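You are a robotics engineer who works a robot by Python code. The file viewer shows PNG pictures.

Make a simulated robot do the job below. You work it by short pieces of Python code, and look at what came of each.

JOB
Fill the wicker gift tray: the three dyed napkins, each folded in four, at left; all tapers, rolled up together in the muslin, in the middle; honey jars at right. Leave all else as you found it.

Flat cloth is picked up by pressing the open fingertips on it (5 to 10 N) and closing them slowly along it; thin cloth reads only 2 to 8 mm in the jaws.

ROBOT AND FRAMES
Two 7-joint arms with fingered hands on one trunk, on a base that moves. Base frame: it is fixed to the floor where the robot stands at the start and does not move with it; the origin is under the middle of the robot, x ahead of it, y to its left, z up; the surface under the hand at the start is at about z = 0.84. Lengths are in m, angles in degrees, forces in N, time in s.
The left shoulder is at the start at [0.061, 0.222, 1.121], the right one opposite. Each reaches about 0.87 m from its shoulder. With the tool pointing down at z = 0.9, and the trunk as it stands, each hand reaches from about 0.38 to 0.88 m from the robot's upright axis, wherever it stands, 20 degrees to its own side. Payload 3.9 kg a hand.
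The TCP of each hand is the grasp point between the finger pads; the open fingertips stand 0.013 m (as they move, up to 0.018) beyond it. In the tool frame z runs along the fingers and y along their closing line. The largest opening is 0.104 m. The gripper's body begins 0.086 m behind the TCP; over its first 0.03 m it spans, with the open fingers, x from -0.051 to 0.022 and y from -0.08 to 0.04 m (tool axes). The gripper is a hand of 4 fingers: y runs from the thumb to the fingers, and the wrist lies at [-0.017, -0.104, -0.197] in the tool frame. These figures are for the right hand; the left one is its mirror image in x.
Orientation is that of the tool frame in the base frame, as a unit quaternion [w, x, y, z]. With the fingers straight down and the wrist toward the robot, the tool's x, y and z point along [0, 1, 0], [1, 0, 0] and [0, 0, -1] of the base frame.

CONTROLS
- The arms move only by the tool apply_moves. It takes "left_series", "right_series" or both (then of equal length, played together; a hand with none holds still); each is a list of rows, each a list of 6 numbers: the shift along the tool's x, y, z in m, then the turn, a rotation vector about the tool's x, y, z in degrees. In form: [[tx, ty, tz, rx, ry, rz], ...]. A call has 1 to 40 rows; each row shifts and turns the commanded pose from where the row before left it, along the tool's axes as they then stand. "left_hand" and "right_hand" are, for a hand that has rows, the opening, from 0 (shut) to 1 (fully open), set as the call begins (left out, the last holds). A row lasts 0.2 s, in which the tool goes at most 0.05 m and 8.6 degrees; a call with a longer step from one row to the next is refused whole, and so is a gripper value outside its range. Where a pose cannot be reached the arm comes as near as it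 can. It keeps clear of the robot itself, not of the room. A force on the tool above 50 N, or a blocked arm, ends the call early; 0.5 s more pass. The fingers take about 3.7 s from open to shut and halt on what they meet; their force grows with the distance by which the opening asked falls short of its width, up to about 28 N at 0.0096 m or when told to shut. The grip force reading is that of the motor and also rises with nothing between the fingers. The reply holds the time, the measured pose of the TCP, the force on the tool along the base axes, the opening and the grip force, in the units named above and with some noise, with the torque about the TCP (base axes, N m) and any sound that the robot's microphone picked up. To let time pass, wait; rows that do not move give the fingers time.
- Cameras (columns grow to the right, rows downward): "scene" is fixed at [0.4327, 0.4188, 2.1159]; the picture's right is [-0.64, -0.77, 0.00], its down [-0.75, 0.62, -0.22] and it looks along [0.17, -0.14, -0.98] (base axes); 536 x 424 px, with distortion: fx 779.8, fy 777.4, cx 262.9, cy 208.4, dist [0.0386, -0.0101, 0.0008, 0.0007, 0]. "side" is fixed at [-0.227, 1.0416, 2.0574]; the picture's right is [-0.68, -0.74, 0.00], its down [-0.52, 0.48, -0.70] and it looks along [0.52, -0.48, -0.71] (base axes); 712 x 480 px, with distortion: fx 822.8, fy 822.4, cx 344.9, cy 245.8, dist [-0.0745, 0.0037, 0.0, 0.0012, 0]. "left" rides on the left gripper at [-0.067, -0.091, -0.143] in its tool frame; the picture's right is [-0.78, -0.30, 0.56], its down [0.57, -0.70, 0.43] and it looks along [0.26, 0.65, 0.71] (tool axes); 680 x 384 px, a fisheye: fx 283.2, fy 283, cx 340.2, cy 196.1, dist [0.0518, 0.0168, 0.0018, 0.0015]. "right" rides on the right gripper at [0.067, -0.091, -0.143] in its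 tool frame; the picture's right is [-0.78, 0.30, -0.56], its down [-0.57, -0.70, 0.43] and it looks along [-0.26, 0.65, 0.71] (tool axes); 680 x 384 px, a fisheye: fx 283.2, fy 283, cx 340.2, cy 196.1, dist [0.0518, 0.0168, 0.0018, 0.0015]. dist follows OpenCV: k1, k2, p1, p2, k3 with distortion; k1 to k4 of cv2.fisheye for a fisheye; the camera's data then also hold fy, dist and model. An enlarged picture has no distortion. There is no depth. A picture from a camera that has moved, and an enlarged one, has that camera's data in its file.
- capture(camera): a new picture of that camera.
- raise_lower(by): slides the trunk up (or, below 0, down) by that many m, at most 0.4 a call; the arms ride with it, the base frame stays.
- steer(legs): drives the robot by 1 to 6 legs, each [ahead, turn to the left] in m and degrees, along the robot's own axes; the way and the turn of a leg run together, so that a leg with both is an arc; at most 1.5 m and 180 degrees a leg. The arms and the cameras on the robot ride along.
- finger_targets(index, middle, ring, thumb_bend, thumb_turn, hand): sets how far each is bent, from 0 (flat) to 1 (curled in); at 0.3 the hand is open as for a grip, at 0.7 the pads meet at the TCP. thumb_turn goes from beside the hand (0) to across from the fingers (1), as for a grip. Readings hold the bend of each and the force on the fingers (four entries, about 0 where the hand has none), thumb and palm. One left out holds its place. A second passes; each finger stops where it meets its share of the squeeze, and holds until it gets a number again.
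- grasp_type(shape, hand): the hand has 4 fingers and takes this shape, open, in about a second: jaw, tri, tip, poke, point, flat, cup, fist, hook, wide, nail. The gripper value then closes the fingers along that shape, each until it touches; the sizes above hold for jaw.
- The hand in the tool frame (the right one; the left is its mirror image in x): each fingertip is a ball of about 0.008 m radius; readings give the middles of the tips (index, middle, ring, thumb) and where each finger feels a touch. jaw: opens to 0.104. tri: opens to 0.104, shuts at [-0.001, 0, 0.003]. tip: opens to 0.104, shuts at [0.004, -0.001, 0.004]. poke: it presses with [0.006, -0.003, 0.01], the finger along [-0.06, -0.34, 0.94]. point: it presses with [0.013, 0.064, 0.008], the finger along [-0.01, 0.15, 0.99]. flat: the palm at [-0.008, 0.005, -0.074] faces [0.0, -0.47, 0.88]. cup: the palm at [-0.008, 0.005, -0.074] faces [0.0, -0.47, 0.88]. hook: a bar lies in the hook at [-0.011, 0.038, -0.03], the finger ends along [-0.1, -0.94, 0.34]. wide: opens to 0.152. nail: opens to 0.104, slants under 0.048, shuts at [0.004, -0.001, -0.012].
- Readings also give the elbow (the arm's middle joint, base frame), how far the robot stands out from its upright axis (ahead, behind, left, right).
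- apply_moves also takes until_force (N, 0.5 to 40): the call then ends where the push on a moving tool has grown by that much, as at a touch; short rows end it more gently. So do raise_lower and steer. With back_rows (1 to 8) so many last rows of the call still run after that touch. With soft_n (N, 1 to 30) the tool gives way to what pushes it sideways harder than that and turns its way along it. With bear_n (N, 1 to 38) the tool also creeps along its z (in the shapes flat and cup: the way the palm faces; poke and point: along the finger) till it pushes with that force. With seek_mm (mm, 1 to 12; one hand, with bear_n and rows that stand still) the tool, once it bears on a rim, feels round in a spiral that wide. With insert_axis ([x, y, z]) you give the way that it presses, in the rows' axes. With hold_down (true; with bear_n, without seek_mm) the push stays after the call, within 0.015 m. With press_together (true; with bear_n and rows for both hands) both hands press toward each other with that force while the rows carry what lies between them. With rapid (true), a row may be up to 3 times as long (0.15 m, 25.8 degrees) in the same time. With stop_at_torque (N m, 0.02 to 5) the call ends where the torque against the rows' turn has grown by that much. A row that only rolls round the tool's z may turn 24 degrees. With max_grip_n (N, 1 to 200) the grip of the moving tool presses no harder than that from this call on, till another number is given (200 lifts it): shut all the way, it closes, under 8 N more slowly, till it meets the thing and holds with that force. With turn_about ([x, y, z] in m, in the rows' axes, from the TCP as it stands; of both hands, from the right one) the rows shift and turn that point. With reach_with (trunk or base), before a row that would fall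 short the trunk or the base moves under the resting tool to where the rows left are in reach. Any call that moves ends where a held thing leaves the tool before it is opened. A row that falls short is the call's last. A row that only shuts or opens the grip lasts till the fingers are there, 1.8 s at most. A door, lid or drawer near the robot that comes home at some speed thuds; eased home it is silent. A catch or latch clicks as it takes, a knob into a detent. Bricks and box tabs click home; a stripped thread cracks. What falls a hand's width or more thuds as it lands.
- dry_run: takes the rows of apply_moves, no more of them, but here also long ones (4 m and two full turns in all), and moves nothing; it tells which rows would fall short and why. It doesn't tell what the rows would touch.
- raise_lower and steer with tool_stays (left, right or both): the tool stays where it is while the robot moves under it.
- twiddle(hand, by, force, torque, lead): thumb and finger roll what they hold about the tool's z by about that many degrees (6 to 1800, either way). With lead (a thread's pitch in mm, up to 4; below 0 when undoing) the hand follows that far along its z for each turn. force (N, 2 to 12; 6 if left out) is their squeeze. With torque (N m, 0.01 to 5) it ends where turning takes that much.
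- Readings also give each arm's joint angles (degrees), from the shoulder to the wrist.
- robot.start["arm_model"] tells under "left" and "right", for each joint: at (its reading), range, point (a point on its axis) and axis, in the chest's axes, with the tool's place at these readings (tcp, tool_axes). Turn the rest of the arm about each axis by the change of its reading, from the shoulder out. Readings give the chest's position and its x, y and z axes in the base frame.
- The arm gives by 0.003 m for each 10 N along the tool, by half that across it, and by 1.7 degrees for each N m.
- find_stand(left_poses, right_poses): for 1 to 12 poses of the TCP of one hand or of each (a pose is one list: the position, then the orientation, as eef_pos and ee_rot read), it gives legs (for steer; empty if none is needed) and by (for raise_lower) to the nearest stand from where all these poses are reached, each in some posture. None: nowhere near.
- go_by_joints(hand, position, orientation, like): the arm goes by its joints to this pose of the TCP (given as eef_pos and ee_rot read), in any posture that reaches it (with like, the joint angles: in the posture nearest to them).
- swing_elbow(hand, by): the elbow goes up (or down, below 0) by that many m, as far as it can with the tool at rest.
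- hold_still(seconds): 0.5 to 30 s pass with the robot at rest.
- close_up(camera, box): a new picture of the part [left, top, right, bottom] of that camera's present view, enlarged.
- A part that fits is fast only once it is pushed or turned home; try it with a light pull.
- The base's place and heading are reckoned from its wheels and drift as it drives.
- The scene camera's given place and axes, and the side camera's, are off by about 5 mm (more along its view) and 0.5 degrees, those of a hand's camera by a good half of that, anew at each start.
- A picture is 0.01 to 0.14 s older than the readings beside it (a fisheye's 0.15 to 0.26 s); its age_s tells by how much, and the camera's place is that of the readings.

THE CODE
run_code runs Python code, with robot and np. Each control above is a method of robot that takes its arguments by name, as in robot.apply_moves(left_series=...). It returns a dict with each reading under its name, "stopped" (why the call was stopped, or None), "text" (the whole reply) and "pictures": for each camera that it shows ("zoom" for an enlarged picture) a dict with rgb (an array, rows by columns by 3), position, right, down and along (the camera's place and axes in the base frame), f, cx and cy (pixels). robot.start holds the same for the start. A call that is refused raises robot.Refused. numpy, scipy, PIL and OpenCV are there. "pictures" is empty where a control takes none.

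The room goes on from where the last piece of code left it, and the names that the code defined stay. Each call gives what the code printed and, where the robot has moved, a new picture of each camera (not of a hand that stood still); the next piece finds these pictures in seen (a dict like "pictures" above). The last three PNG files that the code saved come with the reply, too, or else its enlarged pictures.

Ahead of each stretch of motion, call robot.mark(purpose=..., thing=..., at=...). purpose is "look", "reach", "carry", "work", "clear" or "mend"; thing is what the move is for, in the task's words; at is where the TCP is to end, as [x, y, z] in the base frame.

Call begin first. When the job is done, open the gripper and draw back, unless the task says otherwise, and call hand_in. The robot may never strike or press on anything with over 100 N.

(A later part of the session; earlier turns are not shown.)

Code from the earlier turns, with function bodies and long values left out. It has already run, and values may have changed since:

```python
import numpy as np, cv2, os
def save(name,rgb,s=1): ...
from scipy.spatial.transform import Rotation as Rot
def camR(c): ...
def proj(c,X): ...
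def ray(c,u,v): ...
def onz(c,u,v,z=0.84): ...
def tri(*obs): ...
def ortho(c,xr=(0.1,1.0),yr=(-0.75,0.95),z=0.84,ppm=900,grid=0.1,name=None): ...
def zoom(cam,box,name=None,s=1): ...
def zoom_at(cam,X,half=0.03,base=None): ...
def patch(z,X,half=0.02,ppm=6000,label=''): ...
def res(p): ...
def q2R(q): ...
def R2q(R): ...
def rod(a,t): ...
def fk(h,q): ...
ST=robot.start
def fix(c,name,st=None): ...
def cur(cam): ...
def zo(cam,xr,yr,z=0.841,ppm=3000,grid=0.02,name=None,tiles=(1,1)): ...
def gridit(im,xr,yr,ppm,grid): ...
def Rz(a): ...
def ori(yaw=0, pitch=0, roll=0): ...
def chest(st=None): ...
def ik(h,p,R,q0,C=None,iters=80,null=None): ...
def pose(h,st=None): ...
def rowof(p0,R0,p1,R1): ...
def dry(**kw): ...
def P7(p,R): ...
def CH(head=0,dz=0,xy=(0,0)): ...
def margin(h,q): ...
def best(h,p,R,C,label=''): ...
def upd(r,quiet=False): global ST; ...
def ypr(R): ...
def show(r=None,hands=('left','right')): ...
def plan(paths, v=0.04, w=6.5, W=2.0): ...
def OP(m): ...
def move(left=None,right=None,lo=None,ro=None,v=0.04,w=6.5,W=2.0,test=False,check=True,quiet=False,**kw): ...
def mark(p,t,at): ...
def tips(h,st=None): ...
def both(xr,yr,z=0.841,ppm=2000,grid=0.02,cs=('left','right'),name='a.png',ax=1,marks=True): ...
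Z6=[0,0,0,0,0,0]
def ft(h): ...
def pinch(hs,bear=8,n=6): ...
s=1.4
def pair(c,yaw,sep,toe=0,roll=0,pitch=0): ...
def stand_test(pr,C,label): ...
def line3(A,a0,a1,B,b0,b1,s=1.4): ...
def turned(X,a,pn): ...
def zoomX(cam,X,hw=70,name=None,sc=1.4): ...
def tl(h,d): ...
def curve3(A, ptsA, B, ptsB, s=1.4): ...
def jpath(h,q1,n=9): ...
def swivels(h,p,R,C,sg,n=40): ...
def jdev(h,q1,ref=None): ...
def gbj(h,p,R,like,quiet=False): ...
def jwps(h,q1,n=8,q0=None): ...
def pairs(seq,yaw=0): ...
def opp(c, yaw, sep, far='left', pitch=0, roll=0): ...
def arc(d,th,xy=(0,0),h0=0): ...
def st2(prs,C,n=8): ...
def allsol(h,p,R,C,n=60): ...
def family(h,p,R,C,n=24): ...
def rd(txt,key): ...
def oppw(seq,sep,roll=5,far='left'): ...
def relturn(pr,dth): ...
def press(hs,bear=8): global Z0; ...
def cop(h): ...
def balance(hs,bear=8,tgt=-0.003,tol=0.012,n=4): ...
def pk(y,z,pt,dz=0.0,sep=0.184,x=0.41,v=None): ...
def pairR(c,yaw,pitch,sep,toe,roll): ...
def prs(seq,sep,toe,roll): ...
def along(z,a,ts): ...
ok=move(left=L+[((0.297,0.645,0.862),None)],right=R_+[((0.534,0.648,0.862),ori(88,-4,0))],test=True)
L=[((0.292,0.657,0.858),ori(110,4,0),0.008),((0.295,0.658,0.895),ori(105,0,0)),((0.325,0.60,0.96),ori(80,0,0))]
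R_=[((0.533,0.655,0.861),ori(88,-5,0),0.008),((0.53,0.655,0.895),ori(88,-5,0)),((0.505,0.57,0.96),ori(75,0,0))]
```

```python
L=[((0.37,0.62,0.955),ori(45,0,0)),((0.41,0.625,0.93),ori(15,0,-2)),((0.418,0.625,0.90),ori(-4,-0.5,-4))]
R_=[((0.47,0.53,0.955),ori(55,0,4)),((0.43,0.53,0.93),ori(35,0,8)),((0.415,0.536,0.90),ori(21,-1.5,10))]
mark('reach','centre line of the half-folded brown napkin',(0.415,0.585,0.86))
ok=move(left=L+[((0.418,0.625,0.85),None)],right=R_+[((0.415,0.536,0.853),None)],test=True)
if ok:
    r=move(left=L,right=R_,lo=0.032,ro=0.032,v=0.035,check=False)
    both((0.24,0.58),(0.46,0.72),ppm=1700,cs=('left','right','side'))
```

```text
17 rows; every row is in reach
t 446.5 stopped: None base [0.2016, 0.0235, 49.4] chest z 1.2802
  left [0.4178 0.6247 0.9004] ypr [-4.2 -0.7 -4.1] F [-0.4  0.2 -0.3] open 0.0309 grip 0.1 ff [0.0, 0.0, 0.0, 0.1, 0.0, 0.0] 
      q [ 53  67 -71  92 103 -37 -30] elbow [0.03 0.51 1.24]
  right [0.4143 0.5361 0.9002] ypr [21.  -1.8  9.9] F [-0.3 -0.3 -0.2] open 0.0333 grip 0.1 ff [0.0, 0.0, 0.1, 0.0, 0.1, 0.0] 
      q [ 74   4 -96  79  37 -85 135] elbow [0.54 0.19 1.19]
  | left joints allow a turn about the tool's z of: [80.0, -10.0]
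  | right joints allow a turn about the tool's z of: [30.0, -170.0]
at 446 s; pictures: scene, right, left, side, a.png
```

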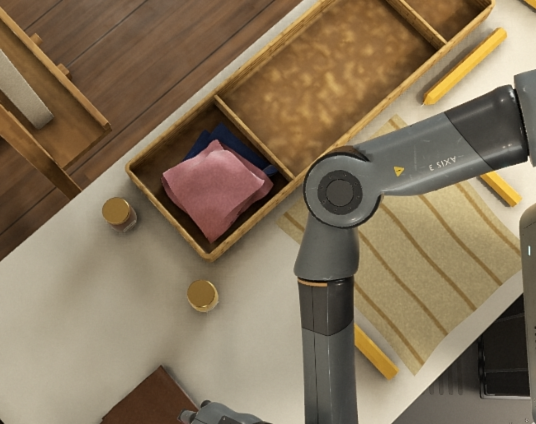

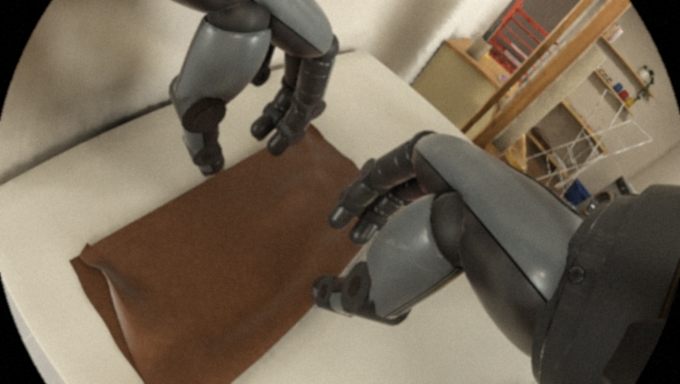

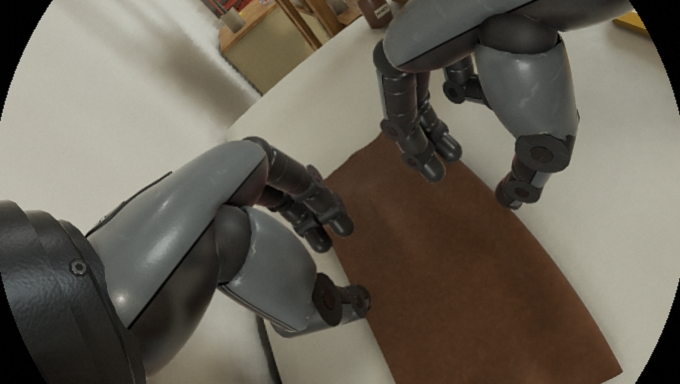

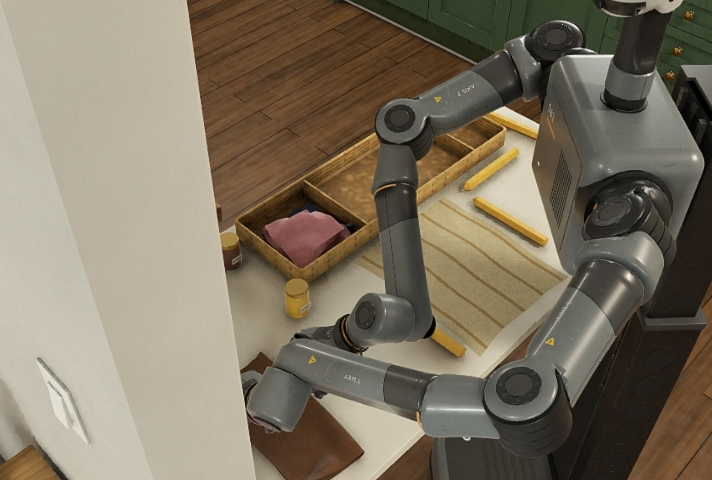

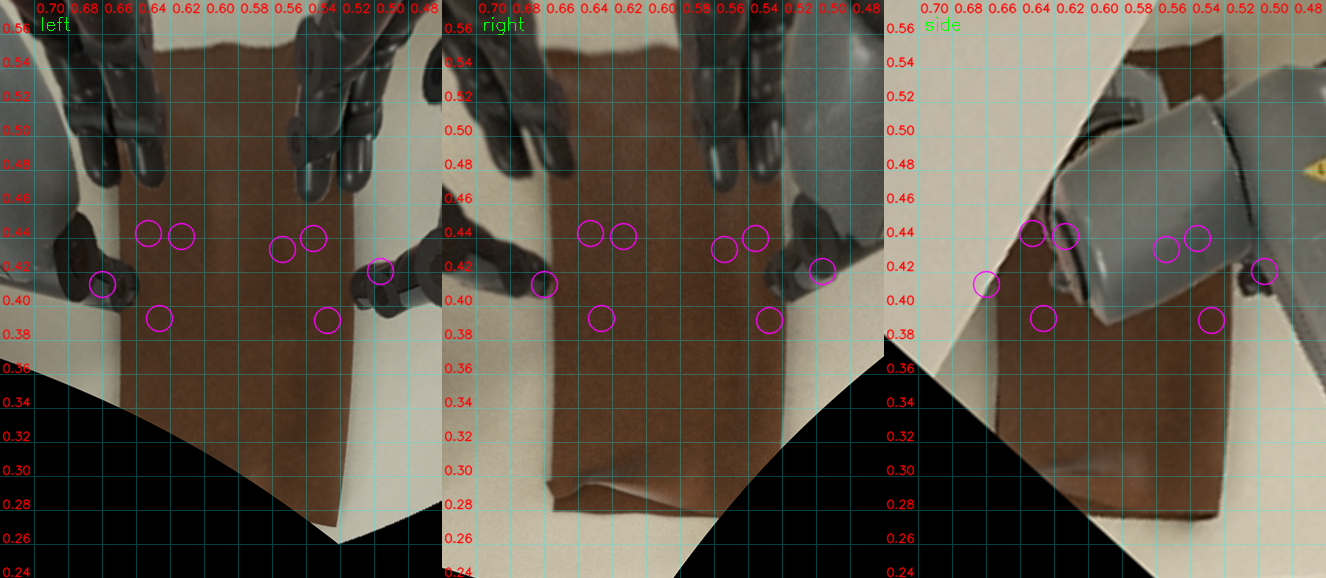

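```python
r=move(left=[((0.417,0.629,0.859),None)],right=[((0.415,0.541,0.863),None)],v=0.018,quiet=True)
mark('work','pinch the brown napkin for its second fold',(0.416,0.585,0.855))
press(('left','right')); ok=balance(('left','right'),n=6); print(ok)
if ok:
    pinch(('left','right'))
    mark('work','second fold of the brown napkin',(0.416,0.585,1.05))
    r=move(left=[((0.417,0.627,0.905),ori(-4,0,-4))],right=[((0.415,0.543,0.908),ori(21,0,10))],v=0.014)
    zr=zoomX('right',np.array([0.41,0.59,0.87]),120,'a.png'); zl=zoomX('left',np.array([0.41,0.58,0.87]),120,'b.png')
```

```text
cop {'left': -0.0227, 'right': 0.0023} [np.float64(-0.7), np.float64(-2.0)]
cop {'left': 0.0083, 'right': -0.0078} [np.float64(-0.3), np.float64(-1.9)]
True
t 453.0 stopped: None base [0.2016, 0.0235, 49.5] chest z 1.2801
  left [0.4185 0.6274 0.8487] ypr [-4.  -0.4 -3.8] F [-0.9 -1.4  9. ] open 0.0039 grip 28.2 ff [0.0, 0.0, 0.0, 0.0, 0.1, 0.0] 
      q [ 51  60 -72  84 104 -34 -35] elbow [0.05 0.51 1.21]
  right [0.4146 0.5438 0.8526] ypr [21.  -2.1 10.1] F [0.9 1.5 8.8] open 0.0051 grip 28.0 ff [0.1, 0.0, 0.0, 0.0, 0.0, 0.0] 
      q [  70   -2 -100   68   34  -79  135] elbow [0.52 0.19 1.17]
  | left joints allow a turn about the tool's z of: [60.0, 0.0]
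  | right joints allow a turn about the tool's z of: [20.0, -150.0]
[[-0.0083, 0.0113, 0.0044], [0.01, 0.0047, 0.0032], [0.0303, -0.0038, -0.0636], [-0.0016, -0.0023, 0.0001]]
[[0.0079, 0.0109, 0.0035], [-0.0112, 0.0064, 0.001], [-0.0299, -0.0046, -0.0646], [0.0021, 0.0009, -0.0004]]
t 454.9 stopped: stopped in row 7 (right hand): the held thing left the tool; the commanded pose is now the measured one base [0.2016, 0.0235, 49.5] chest z 1.2794
  left [0.4158 0.6285 0.8996] ypr [-4.2  0.3 -4.4] F [-0.2  0.1 -0.4] open 0.0 grip 28.0 ff [0.0, 0.0, 0.1, 0.0, 0.0, 0.0] 
      q [ 54  66 -71  91 103 -38 -30] elbow [0.03 0.51 1.24]
  right [0.4153 0.5435 0.903 ] ypr [21.   0.4  9.7] F [-0.4  0.2 -0.3] open 0.0 grip 28.6 ff [0.1, 0.0, 0.0, 0.0, 0.0, 0.0] 
      q [ 74   4 -94  77  38 -84 132] elbow [0.54 0.19 1.19]
  | left joints allow a turn about the tool's z of: [70.0, -10.0]
  | right joints allow a turn about the tool's z of: [20.0, -160.0]
  | stopped in row 7 (right hand): the held thing left the tool; the commanded pose is now the measured one
at 455 s; pictures: scene, right, left, side, a.png, b.png
```

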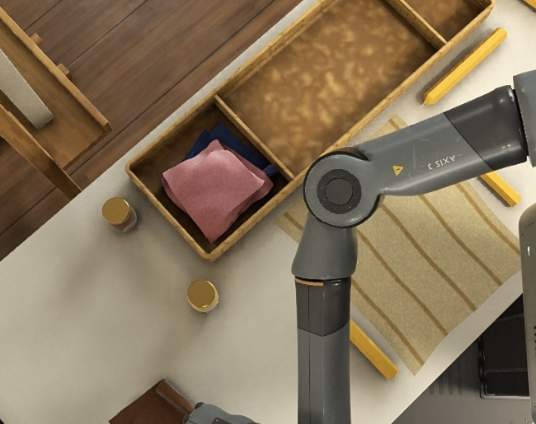

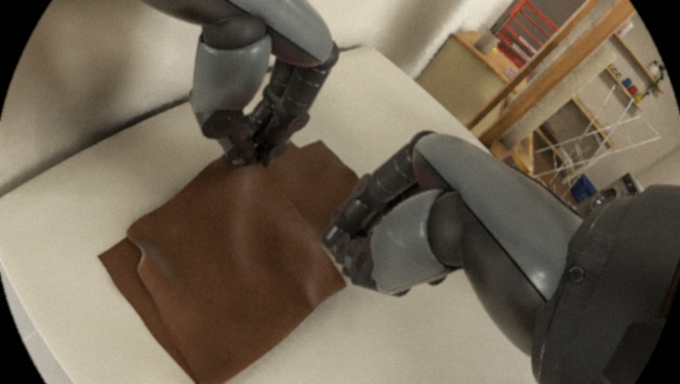

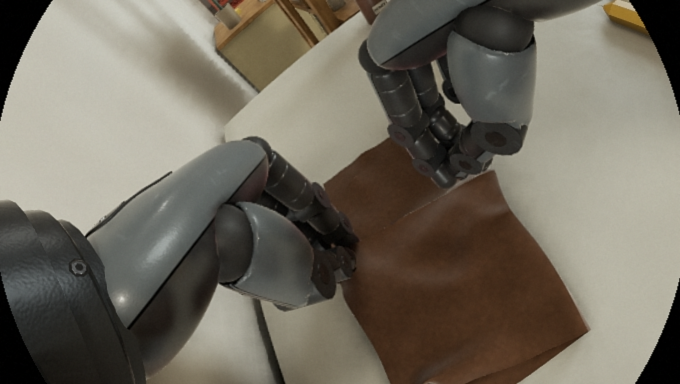

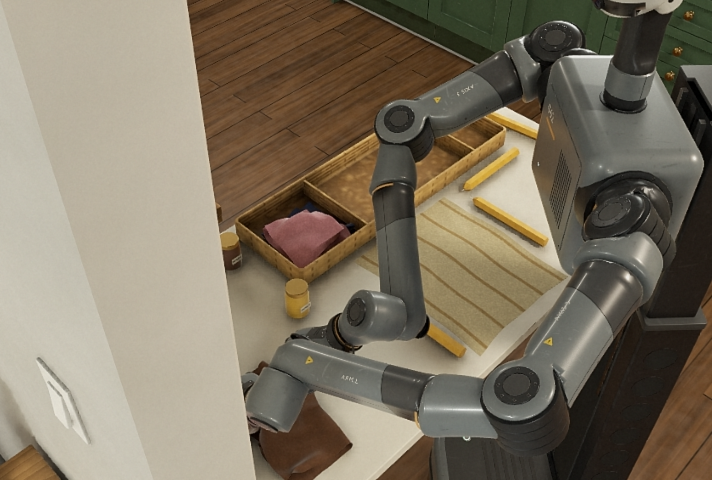

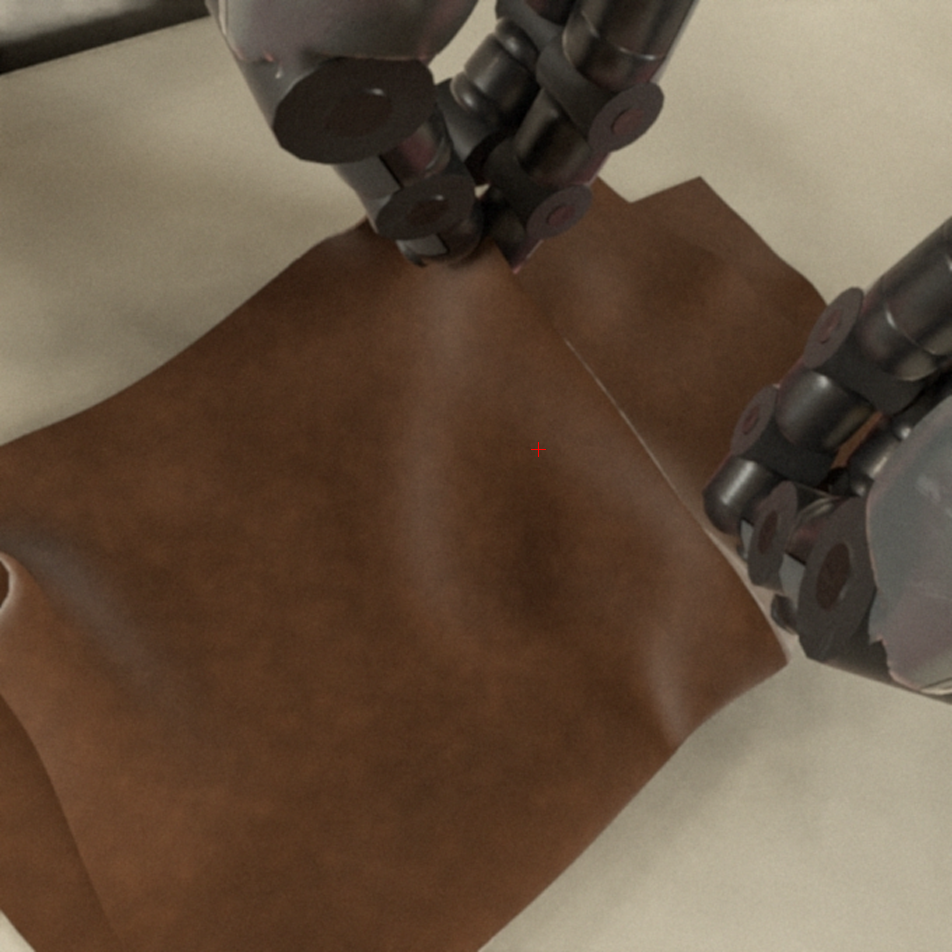

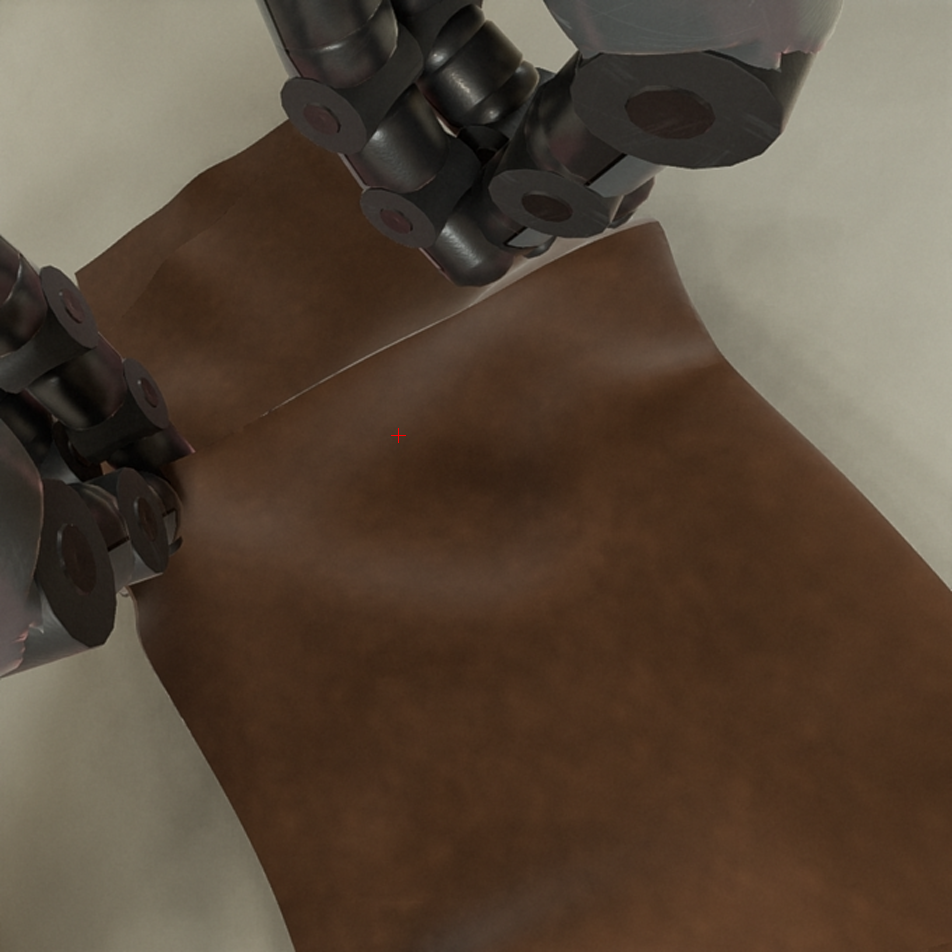

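```python
both((0.26,0.56),(0.46,0.72),ppm=2000,cs=('left','right'))
print('ridge end',tri((zl,658/s,222/s),(zr,788/s,660/s)))
for r_ in curve3(zl,[(560,255),(470,305),(370,355),(270,410),(195,452)],zr,[(788,660),(745,590),(700,525),(640,440),(570,345),(515,275),(490,240)]): print(r_)
print('base near',tri((zl,722/s,355/s),(zr,680/s,745/s)))
print(ST['left_fingertips'],ST['right_fingertips'])
```

```text
ridge end (array([0.4032, 0.5231, 0.8979]), [0.0006, 0.0006])
(array([0.354, 0.565, 0.995]), [0.0, 0.0])
(array([0.3534, 0.5714, 0.9972]), [0.0, 0.0])
(array([0.3686, 0.5774, 0.9733]), [0.0, 0.0])
(array([0.2436, 0.5639, 1.1813]), [0.0001, 0.0001])
(array([0.2768, 0.5615, 1.1249]), [0.0001, 0.0001])
base near (array([0.3883, 0.5242, 0.8701]), [0.0005, 0.0005])
[[-0.0081, 0.0101, 0.0054], [0.0102, 0.0003, 0.0014], [0.0303, -0.0038, -0.0636], [-0.0021, 0.0007, 0.0004]] [[0.0088, 0.0095, 0.0043], [-0.0109, -0.005, -0.0037], [-0.0299, -0.0046, -0.0646], [0.0011, 0.0054, -0.0015]]
at 455 s; pictures: a.png
```

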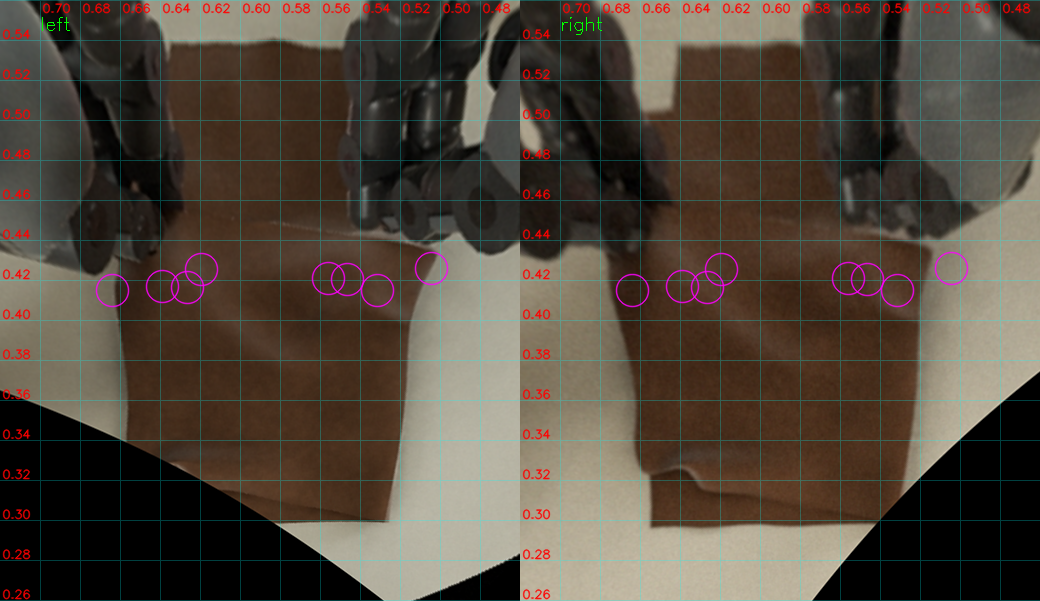

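```python
mark('mend','brown napkin: take the raised ridge again',(0.414,0.585,0.86))
r=upd(robot.apply_moves(left_series=[Z6]*4,right_series=[[0,0,-0.003,0,0,0]]*4,left_hand=OP(0.036),right_hand=OP(0.036)),True)
r=move(left=[((0.417,0.628,0.89),ori(-4,0,-4)),((0.417,0.628,0.856),None)],right=[((0.408,0.546,0.905),ori(19,-1,9)),((0.409,0.546,0.861),None)],v=0.012)
zr=zoomX('right',np.array([0.41,0.59,0.87]),120,'a.png'); zl=zoomX('left',np.array([0.41,0.58,0.87]),120,'b.png')
```

```text
t 458.1 stopped: None base [0.2016, 0.0235, 49.4] chest z 1.2791
  left [0.4168 0.6277 0.8566] ypr [-4.2  0.  -4.1] F [-0.5  0.2 -0.2] open 0.036 grip 0.1 ff [0.0, 0.0, 0.0, 0.1, 0.1, 0.1] 
      q [ 50  62 -71  86 102 -36 -33] elbow [0.04 0.51 1.21]
  right [0.4086 0.5453 0.8604] ypr [19.  -0.8  9.2] F [-0.4  0.1  0. ] open 0.0354 grip 0.0 ff [0.1, 0.1, 0.0, 0.0, 0.0, 0.0] 
      q [ 71  -2 -98  68  37 -81 134] elbow [0.52 0.2  1.17]
  | left joints allow a turn about the tool's z of: [60.0, -10.0]
  | right joints allow a turn about the tool's z of: [20.0, -160.0]
at 458 s; pictures: scene, right, left, side, a.png, b.png
```

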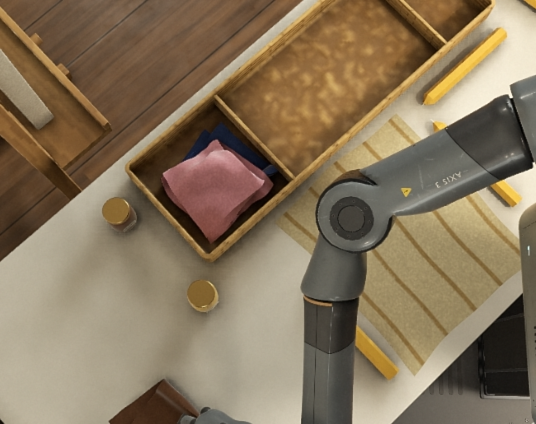

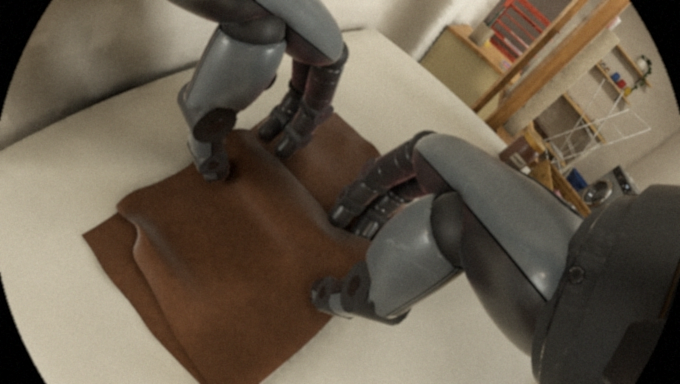

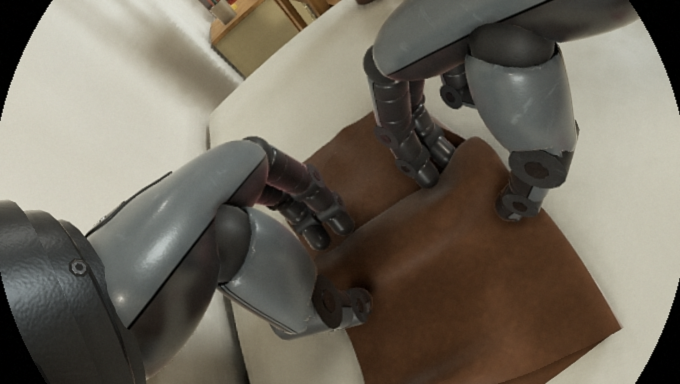

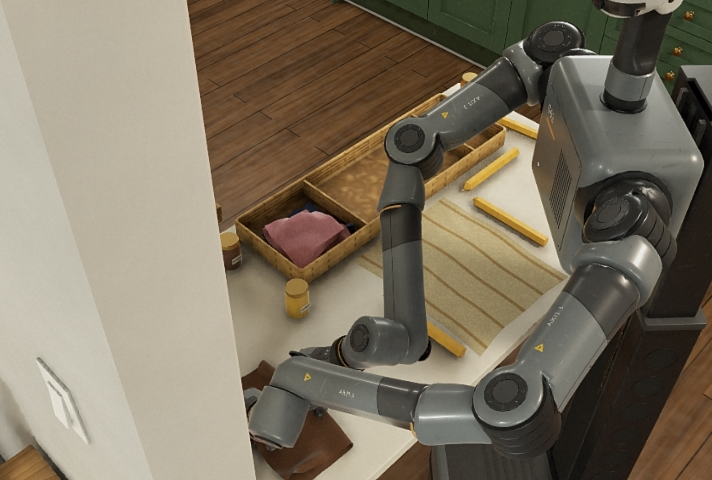

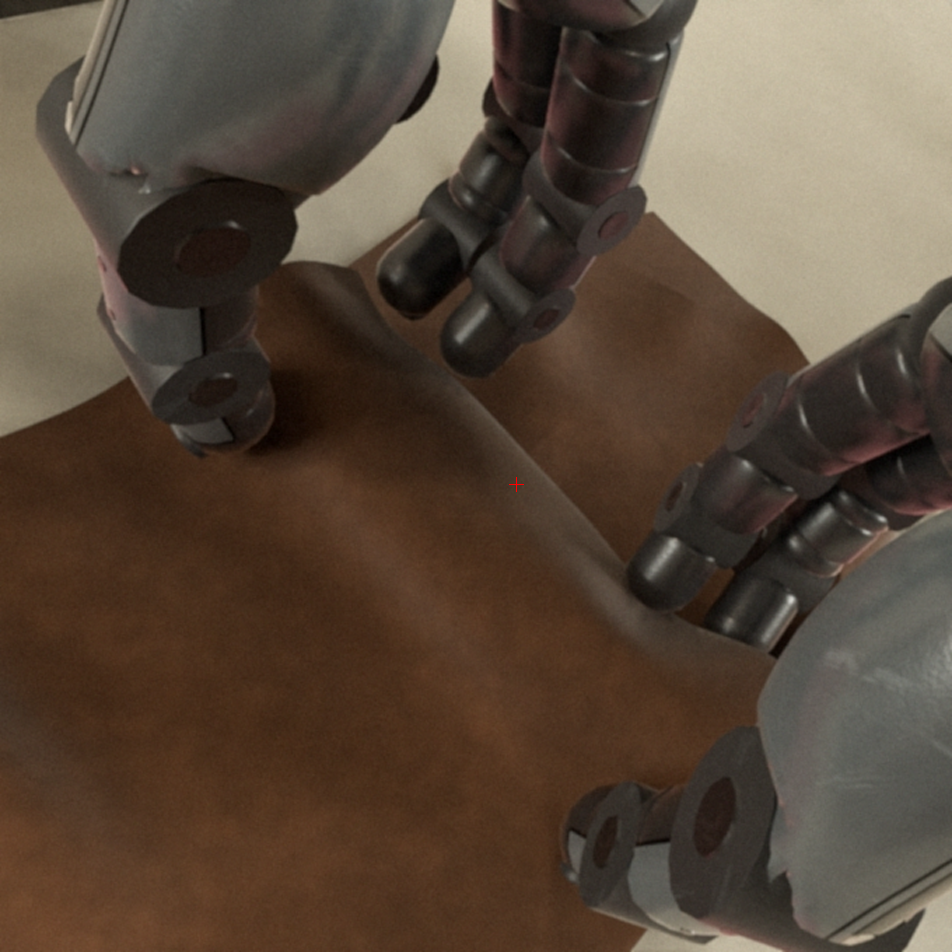

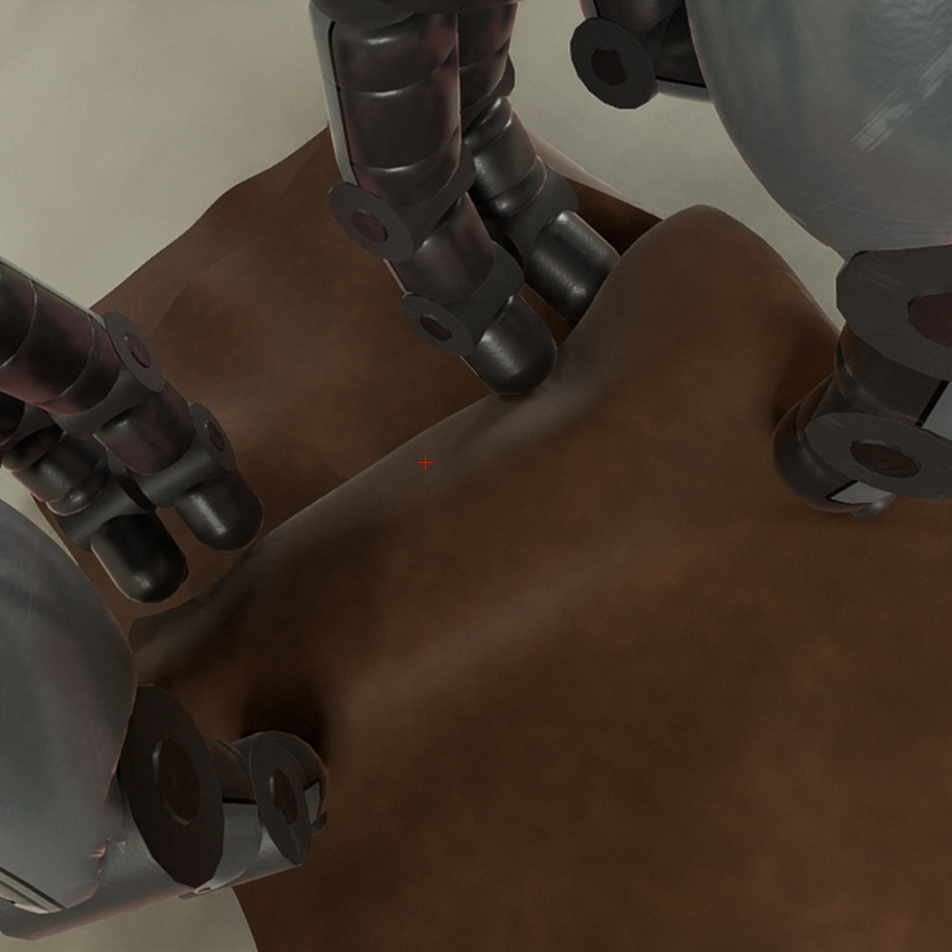

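```python
Z0={h:(np.array(ST[h+'_contact_force']),np.array(ST[h+'_torque'])) for h in('left','right')}
upd(robot.apply_moves(left_series=[[0,0,0.004,-0.2,0,0],Z6,Z6,Z6],right_series=[[0,0,0.004,-0.9,0,0],Z6,Z6,Z6],bear_n=6),True); print([cop(h) for h in('left','right')])
upd(robot.apply_moves(left_series=[Z6]*6,right_series=[Z6]*6,left_hand=0,right_hand=0,bear_n=6,max_grip_n=16),True); show(None); print(ST['left_fingertips'],ST['right_fingertips'])
mark('work','second fold of the brown napkin',(0.416,0.585,1.05))
r=move(left=[((0.416,0.627,0.90),ori(-4,0,-4))],right=[((0.411,0.547,0.904),ori(19,0,9))],v=0.012)
zr=zoomX('right',np.array([0.41,0.59,0.87]),120,'a.png'); zl=zoomX('left',np.array([0.41,0.58,0.87]),120,'b.png')
```

```text
[np.float64(-0.003126762192543894), np.float64(-0.01817448516824802)]
t 462.7 stopped: None base [0.2016, 0.0235, 49.5] chest z 1.2791
  left [0.4181 0.6264 0.8503] ypr [-4.1 -0.1 -4. ] F [-0.6 -0.6  6.2] open 0.0 grip 15.8 ff [0.1, 0.0, 0.1, 0.0, 0.1, 0.0] 
      q [ 50  61 -71  85 102 -36 -34] elbow [0.05 0.51 1.2 ]
  right [0.4084 0.5473 0.8551] ypr [19.1 -2.   9.3] F [-0.2  1.4  6.4] open 0.0 grip 15.8 ff [0.0, 0.0, 0.0, 0.0, 0.0, 0.0] 
      q [ 70  -4 -99  65  36 -80 134] elbow [0.51 0.2  1.17]
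  | left joints allow a turn about the tool's z of: [60.0, -10.0]
  | right joints allow a turn about the tool's z of: [20.0, -150.0]
[[-0.0071, 0.0028, 0.0044], [0.0112, 0.002, 0.0039], [0.0303, -0.0051, -0.0642], [0.0005, -0.0152, 0.0039]] [[0.0073, 0.0027, 0.004], [-0.0108, 0.0045, 0.0027], [-0.0298, -0.004, -0.064], [-0.0003, -0.013, 0.0032]]
t 464.5 stopped: None base [0.2016, 0.0235, 49.4] chest z 1.2792
  left [0.4144 0.6277 0.8953] ypr [-3.7  0.1 -4. ] F [-0.6 -1.7 -0.5] open 0.0 grip 16.1 ff [0.1, 0.0, 0.0, 0.1, 0.1, 0.1] 
      q [ 52  66 -69  92 101 -38 -29] elbow [0.03 0.51 1.23]
  right [0.4104 0.547  0.9003] ypr [19.   0.1  8.7] F [-0.3  1.9 -0.7] open 0.0 grip 16.0 ff [0.0, 0.0, 0.1, 0.0, 0.1, 0.1] 
      q [ 73   0 -93  73  38 -86 132] elbow [0.53 0.2  1.18]
  | left joints allow a turn about the tool's z of: [80.0, -10.0]
  | right joints allow a turn about the tool's z of: [20.0, -160.0]
at 465 s; pictures: scene, right, left, side, a.png, b.png
```

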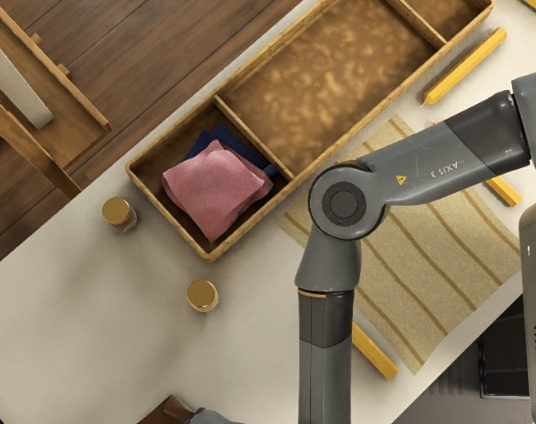

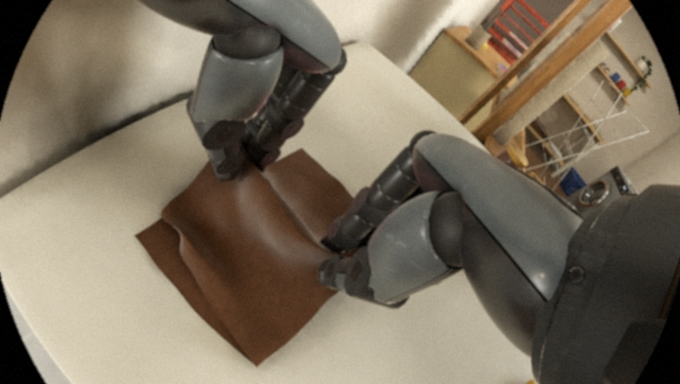

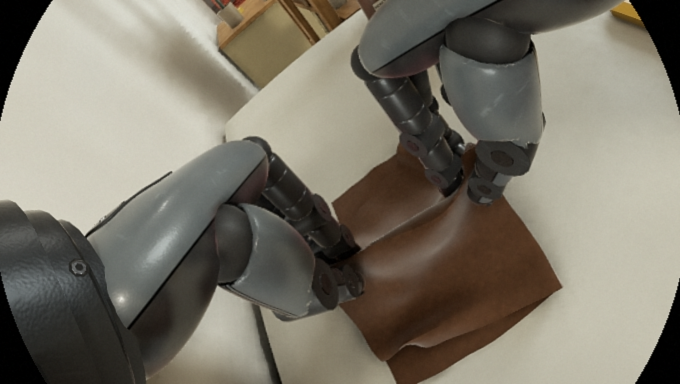

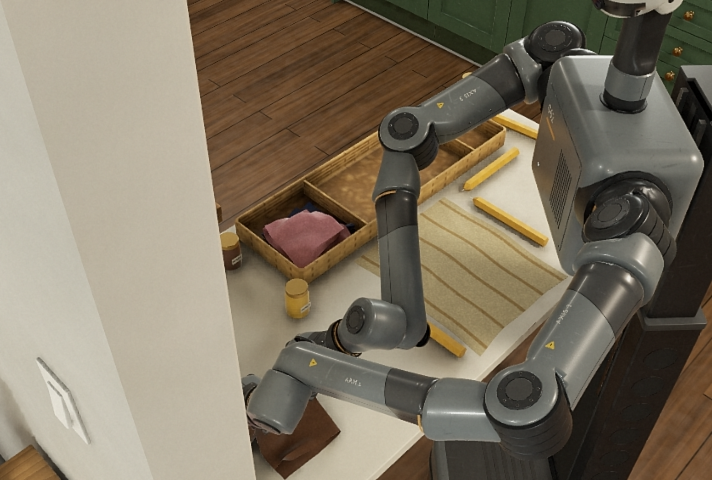

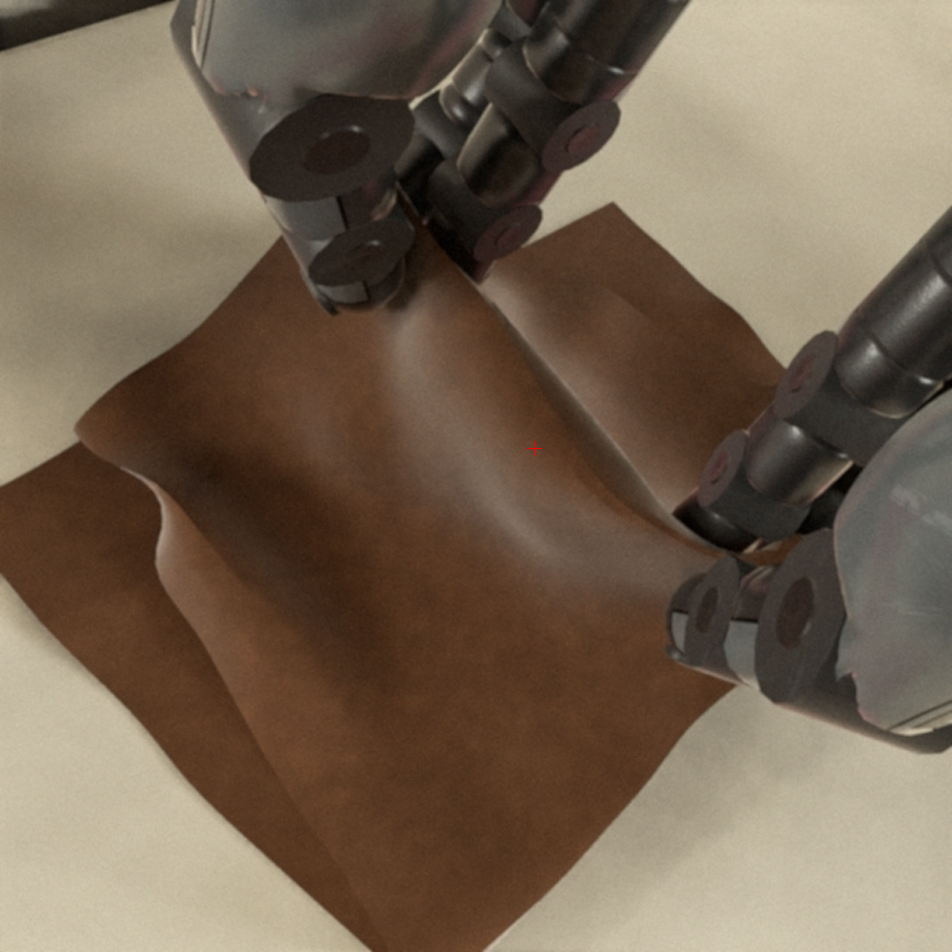

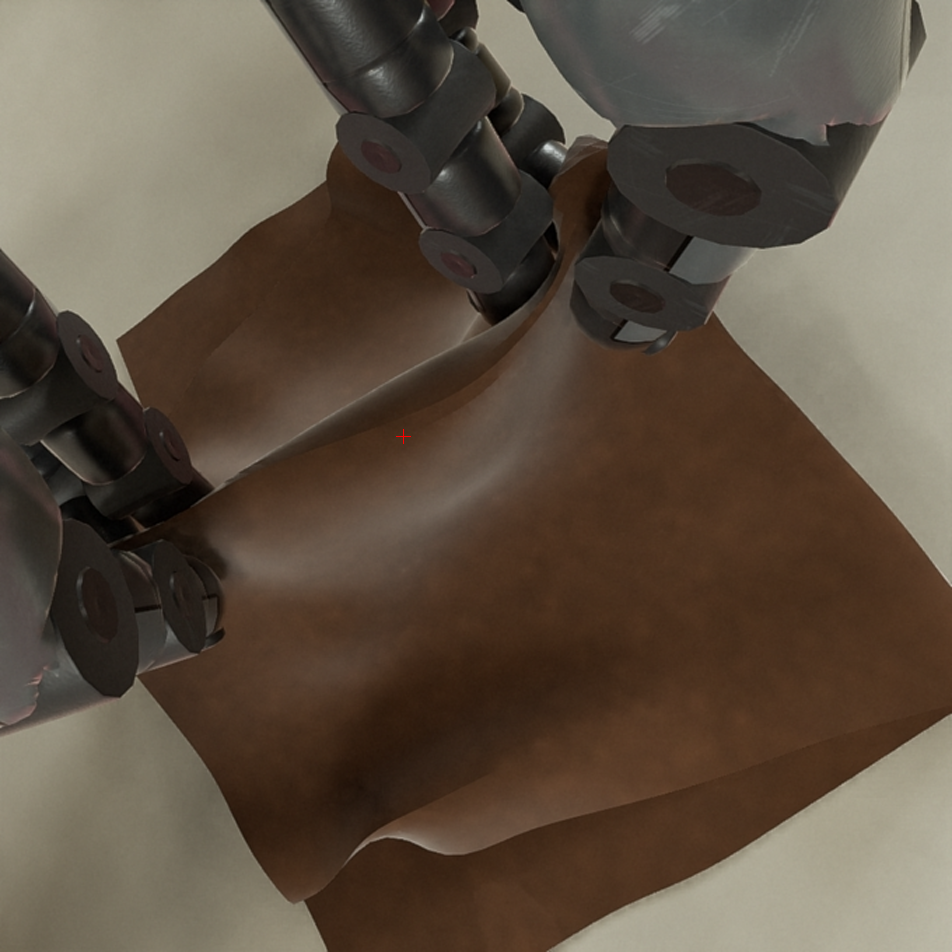

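```python
def mkrigid(yaw0,shrink=0.0):
    pl,Rl=pose('left'); pr_,Rr=pose('right'); c0=(pl+pr_)/2; Q0=Rz(yaw0); d=pl-pr_; d[2]=0; d=d*(1-shrink/np.linalg.norm(d))
    rel={'left':(Q0.T@(d/2),Q0.T@Rl),'right':(Q0.T@(-d/2),Q0.T@Rr)}
    def f(seq):
        out={'left':[],'right':[]}
        for it in seq:
            c,yaw,pitch=it[:3]; Q=Rz(yaw)@Rot.from_euler('y',pitch,degrees=True).as_matrix()
            for h in out: out[h].append((np.array(c)+Q@rel[h][0],Q@rel[h][1])+tuple(it[3:4]))
        return out
    return f
RG=mkrigid(-3,0.002)
mark('carry','folded brown napkin to the left compartment',(0.785,0.27,0.905))
seq=[((0.412,0.585,1.0),-3,0),((0.43,0.52,1.055),10,4),((0.435,0.44,1.06),25,8)]
ok=move(**RG(seq),test=True)
if ok:
    r=move(**RG(seq),v=0.025,check=False,quiet=True)
    r=upd(robot.steer(legs=[[0,-27]]),True); show(None)
    r=move(**RG([((0.585,0.272,1.045),2.5,12)]),v=0.025)
    zs=zoomX('scene',np.array([0.62,0.27,0.95]),90,'b.png'); zd=zoomX('side',np.array([0.60,0.27,0.95]),80,'c.png')
    both((0.58,0.87),(0.10,0.42),z=0.888,ppm=1500,cs=('scene','left','right'))
```

```text
10 rows; every row is in reach
t 470.3 stopped: None base [0.2022, 0.0224, 22.1] chest z 1.2791
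  left [0.6011 0.327  1.0603] ypr [-3.2  8.  -4.1] F [-0.8 -0.1 -0.5] open 0.0 grip 16.1 ff [0.1, 0.1, 0.1, 0.0, 0.1, 0.0] 
      q [ 64  82 -70 136  66 -57  53] elbow [0.23 0.55 1.31]
  right [0.5984 0.2477 1.0596] ypr [19.5  7.3 11.7] F [-0.5  0.6 -0.4] open 0.0 grip 15.8 ff [0.0, 0.1, 0.0, 0.0, 0.0, 0.1] 
      q [ 72  45 -76 131  46 -85 109] elbow [ 0.65 -0.17  1.25]
t 471.9 stopped: None base [0.2022, 0.0224, 22.1] chest z 1.2791
  left [0.5834 0.311  1.0451] ypr [ 1.9 12.3 -4. ] F [-0.3  0.2 -0.2] open 0.0 grip 15.9 ff [0.0, 0.1, 0.0, 0.0, 0.1, 0.0] 
      q [ 64  80 -71 138  64 -63  61] elbow [0.24 0.55 1.3 ]
  right [0.5875 0.232  1.0446] ypr [25.2 11.1 13.5] F [-0.4  0.5 -0.6] open 0.0 grip 16.3 ff [0.1, 0.1, 0.0, 0.0, 0.0, 0.0] 
      q [ 68  49 -75 133  48 -79 103] elbow [ 0.65 -0.19  1.24]
  | left joints allow a turn about the tool's z of: [220.0, -20.0]
  | right joints allow a turn about the tool's z of: [30.0, -240.0]
at 472 s; pictures: scene, right, left, side, b.png, c.png, a.png
```

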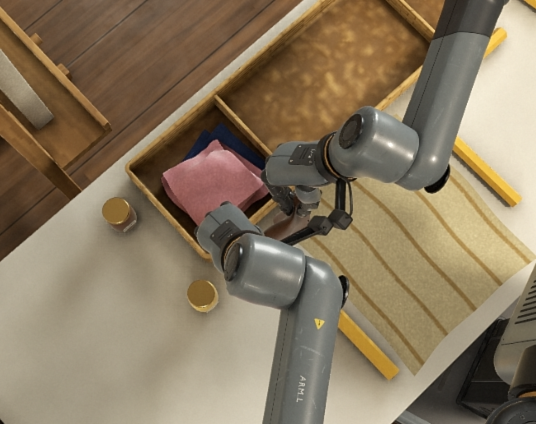

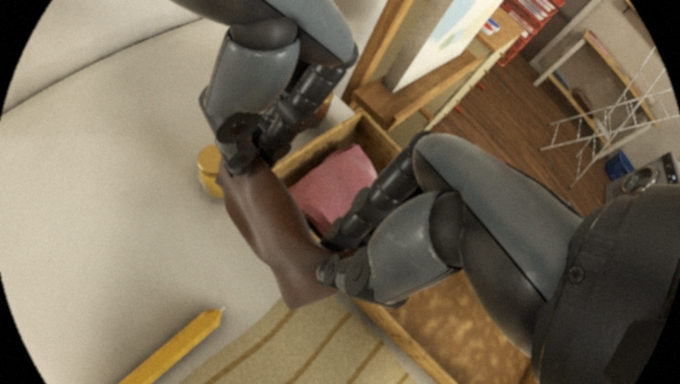

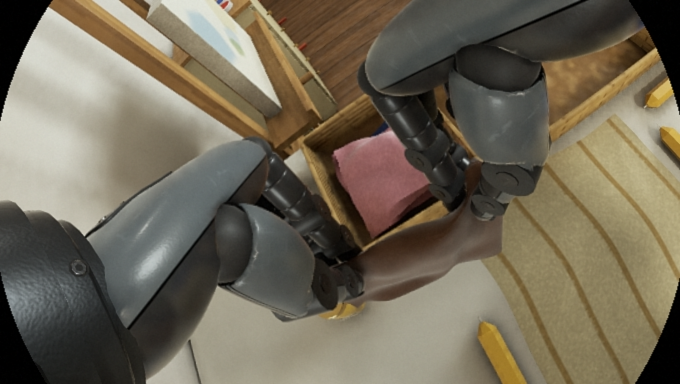

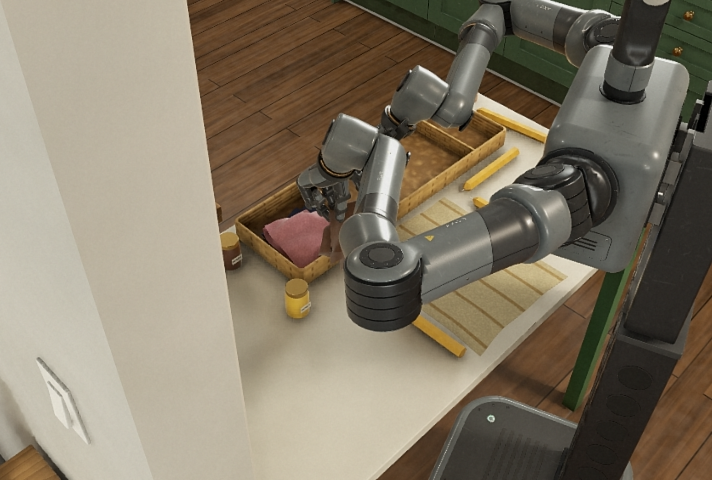

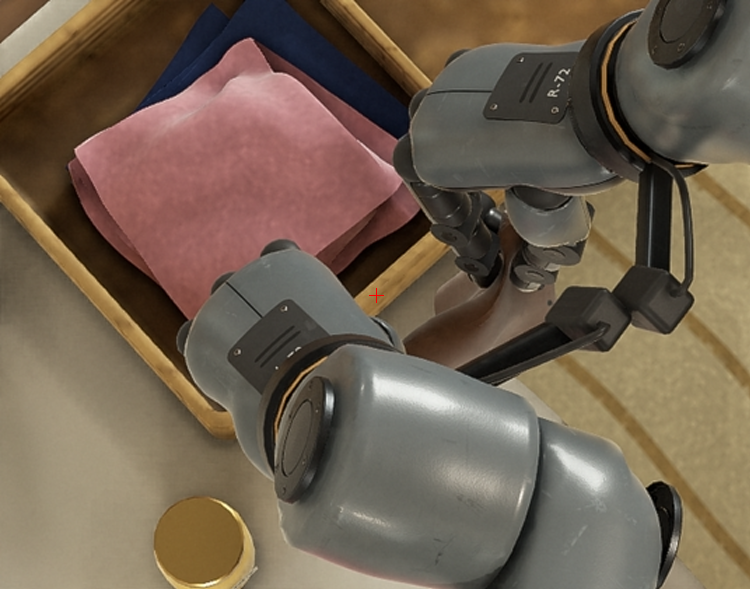

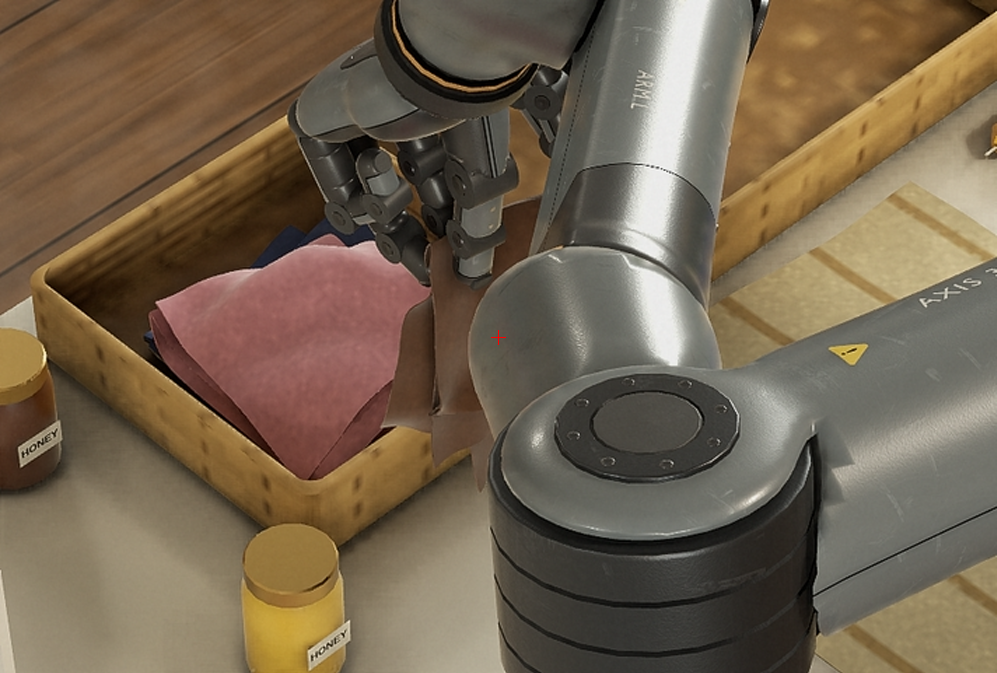

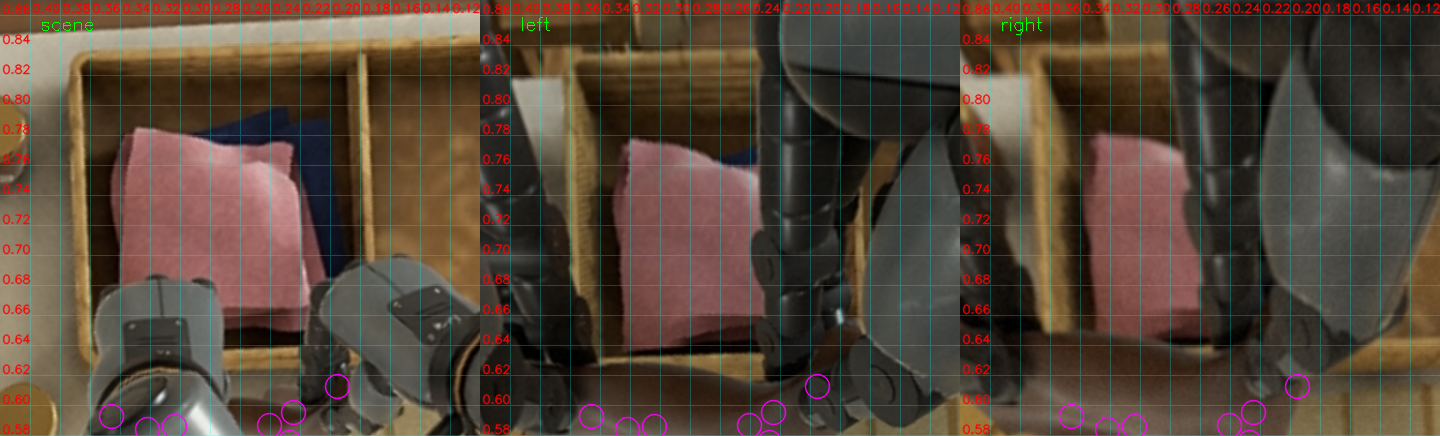

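```python
show(None,('left','right'))
z=zoomX('side',[0.66,0.27,0.95],hw=130,name='a.png')
z=zoomX('scene',[0.66,0.27,0.9],hw=150,name='b.png')
save('c.png',np.concatenate([cur('left')['rgb'],cur('right')['rgb']],0))
```

```text
t 471.9 stopped: None base [0.2022, 0.0224, 22.1] chest z 1.2791
  left [0.5834 0.311  1.0451] ypr [ 1.9 12.3 -4. ] F [-0.3  0.2 -0.2] open 0.0 grip 15.9 ff [0.0, 0.1, 0.0, 0.0, 0.1, 0.0] 
      q [ 64  80 -71 138  64 -63  61] elbow [0.24 0.55 1.3 ]
  right [0.5875 0.232  1.0446] ypr [25.2 11.1 13.5] F [-0.4  0.5 -0.6] open 0.0 grip 16.3 ff [0.1, 0.1, 0.0, 0.0, 0.0, 0.0] 
      q [ 68  49 -75 133  48 -79 103] elbow [ 0.65 -0.19  1.24]
  | left joints allow a turn about the tool's z of: [220.0, -20.0]
  | right joints allow a turn about the tool's z of: [30.0, -240.0]
at 472 s; pictures: a.png, b.png, c.png
```

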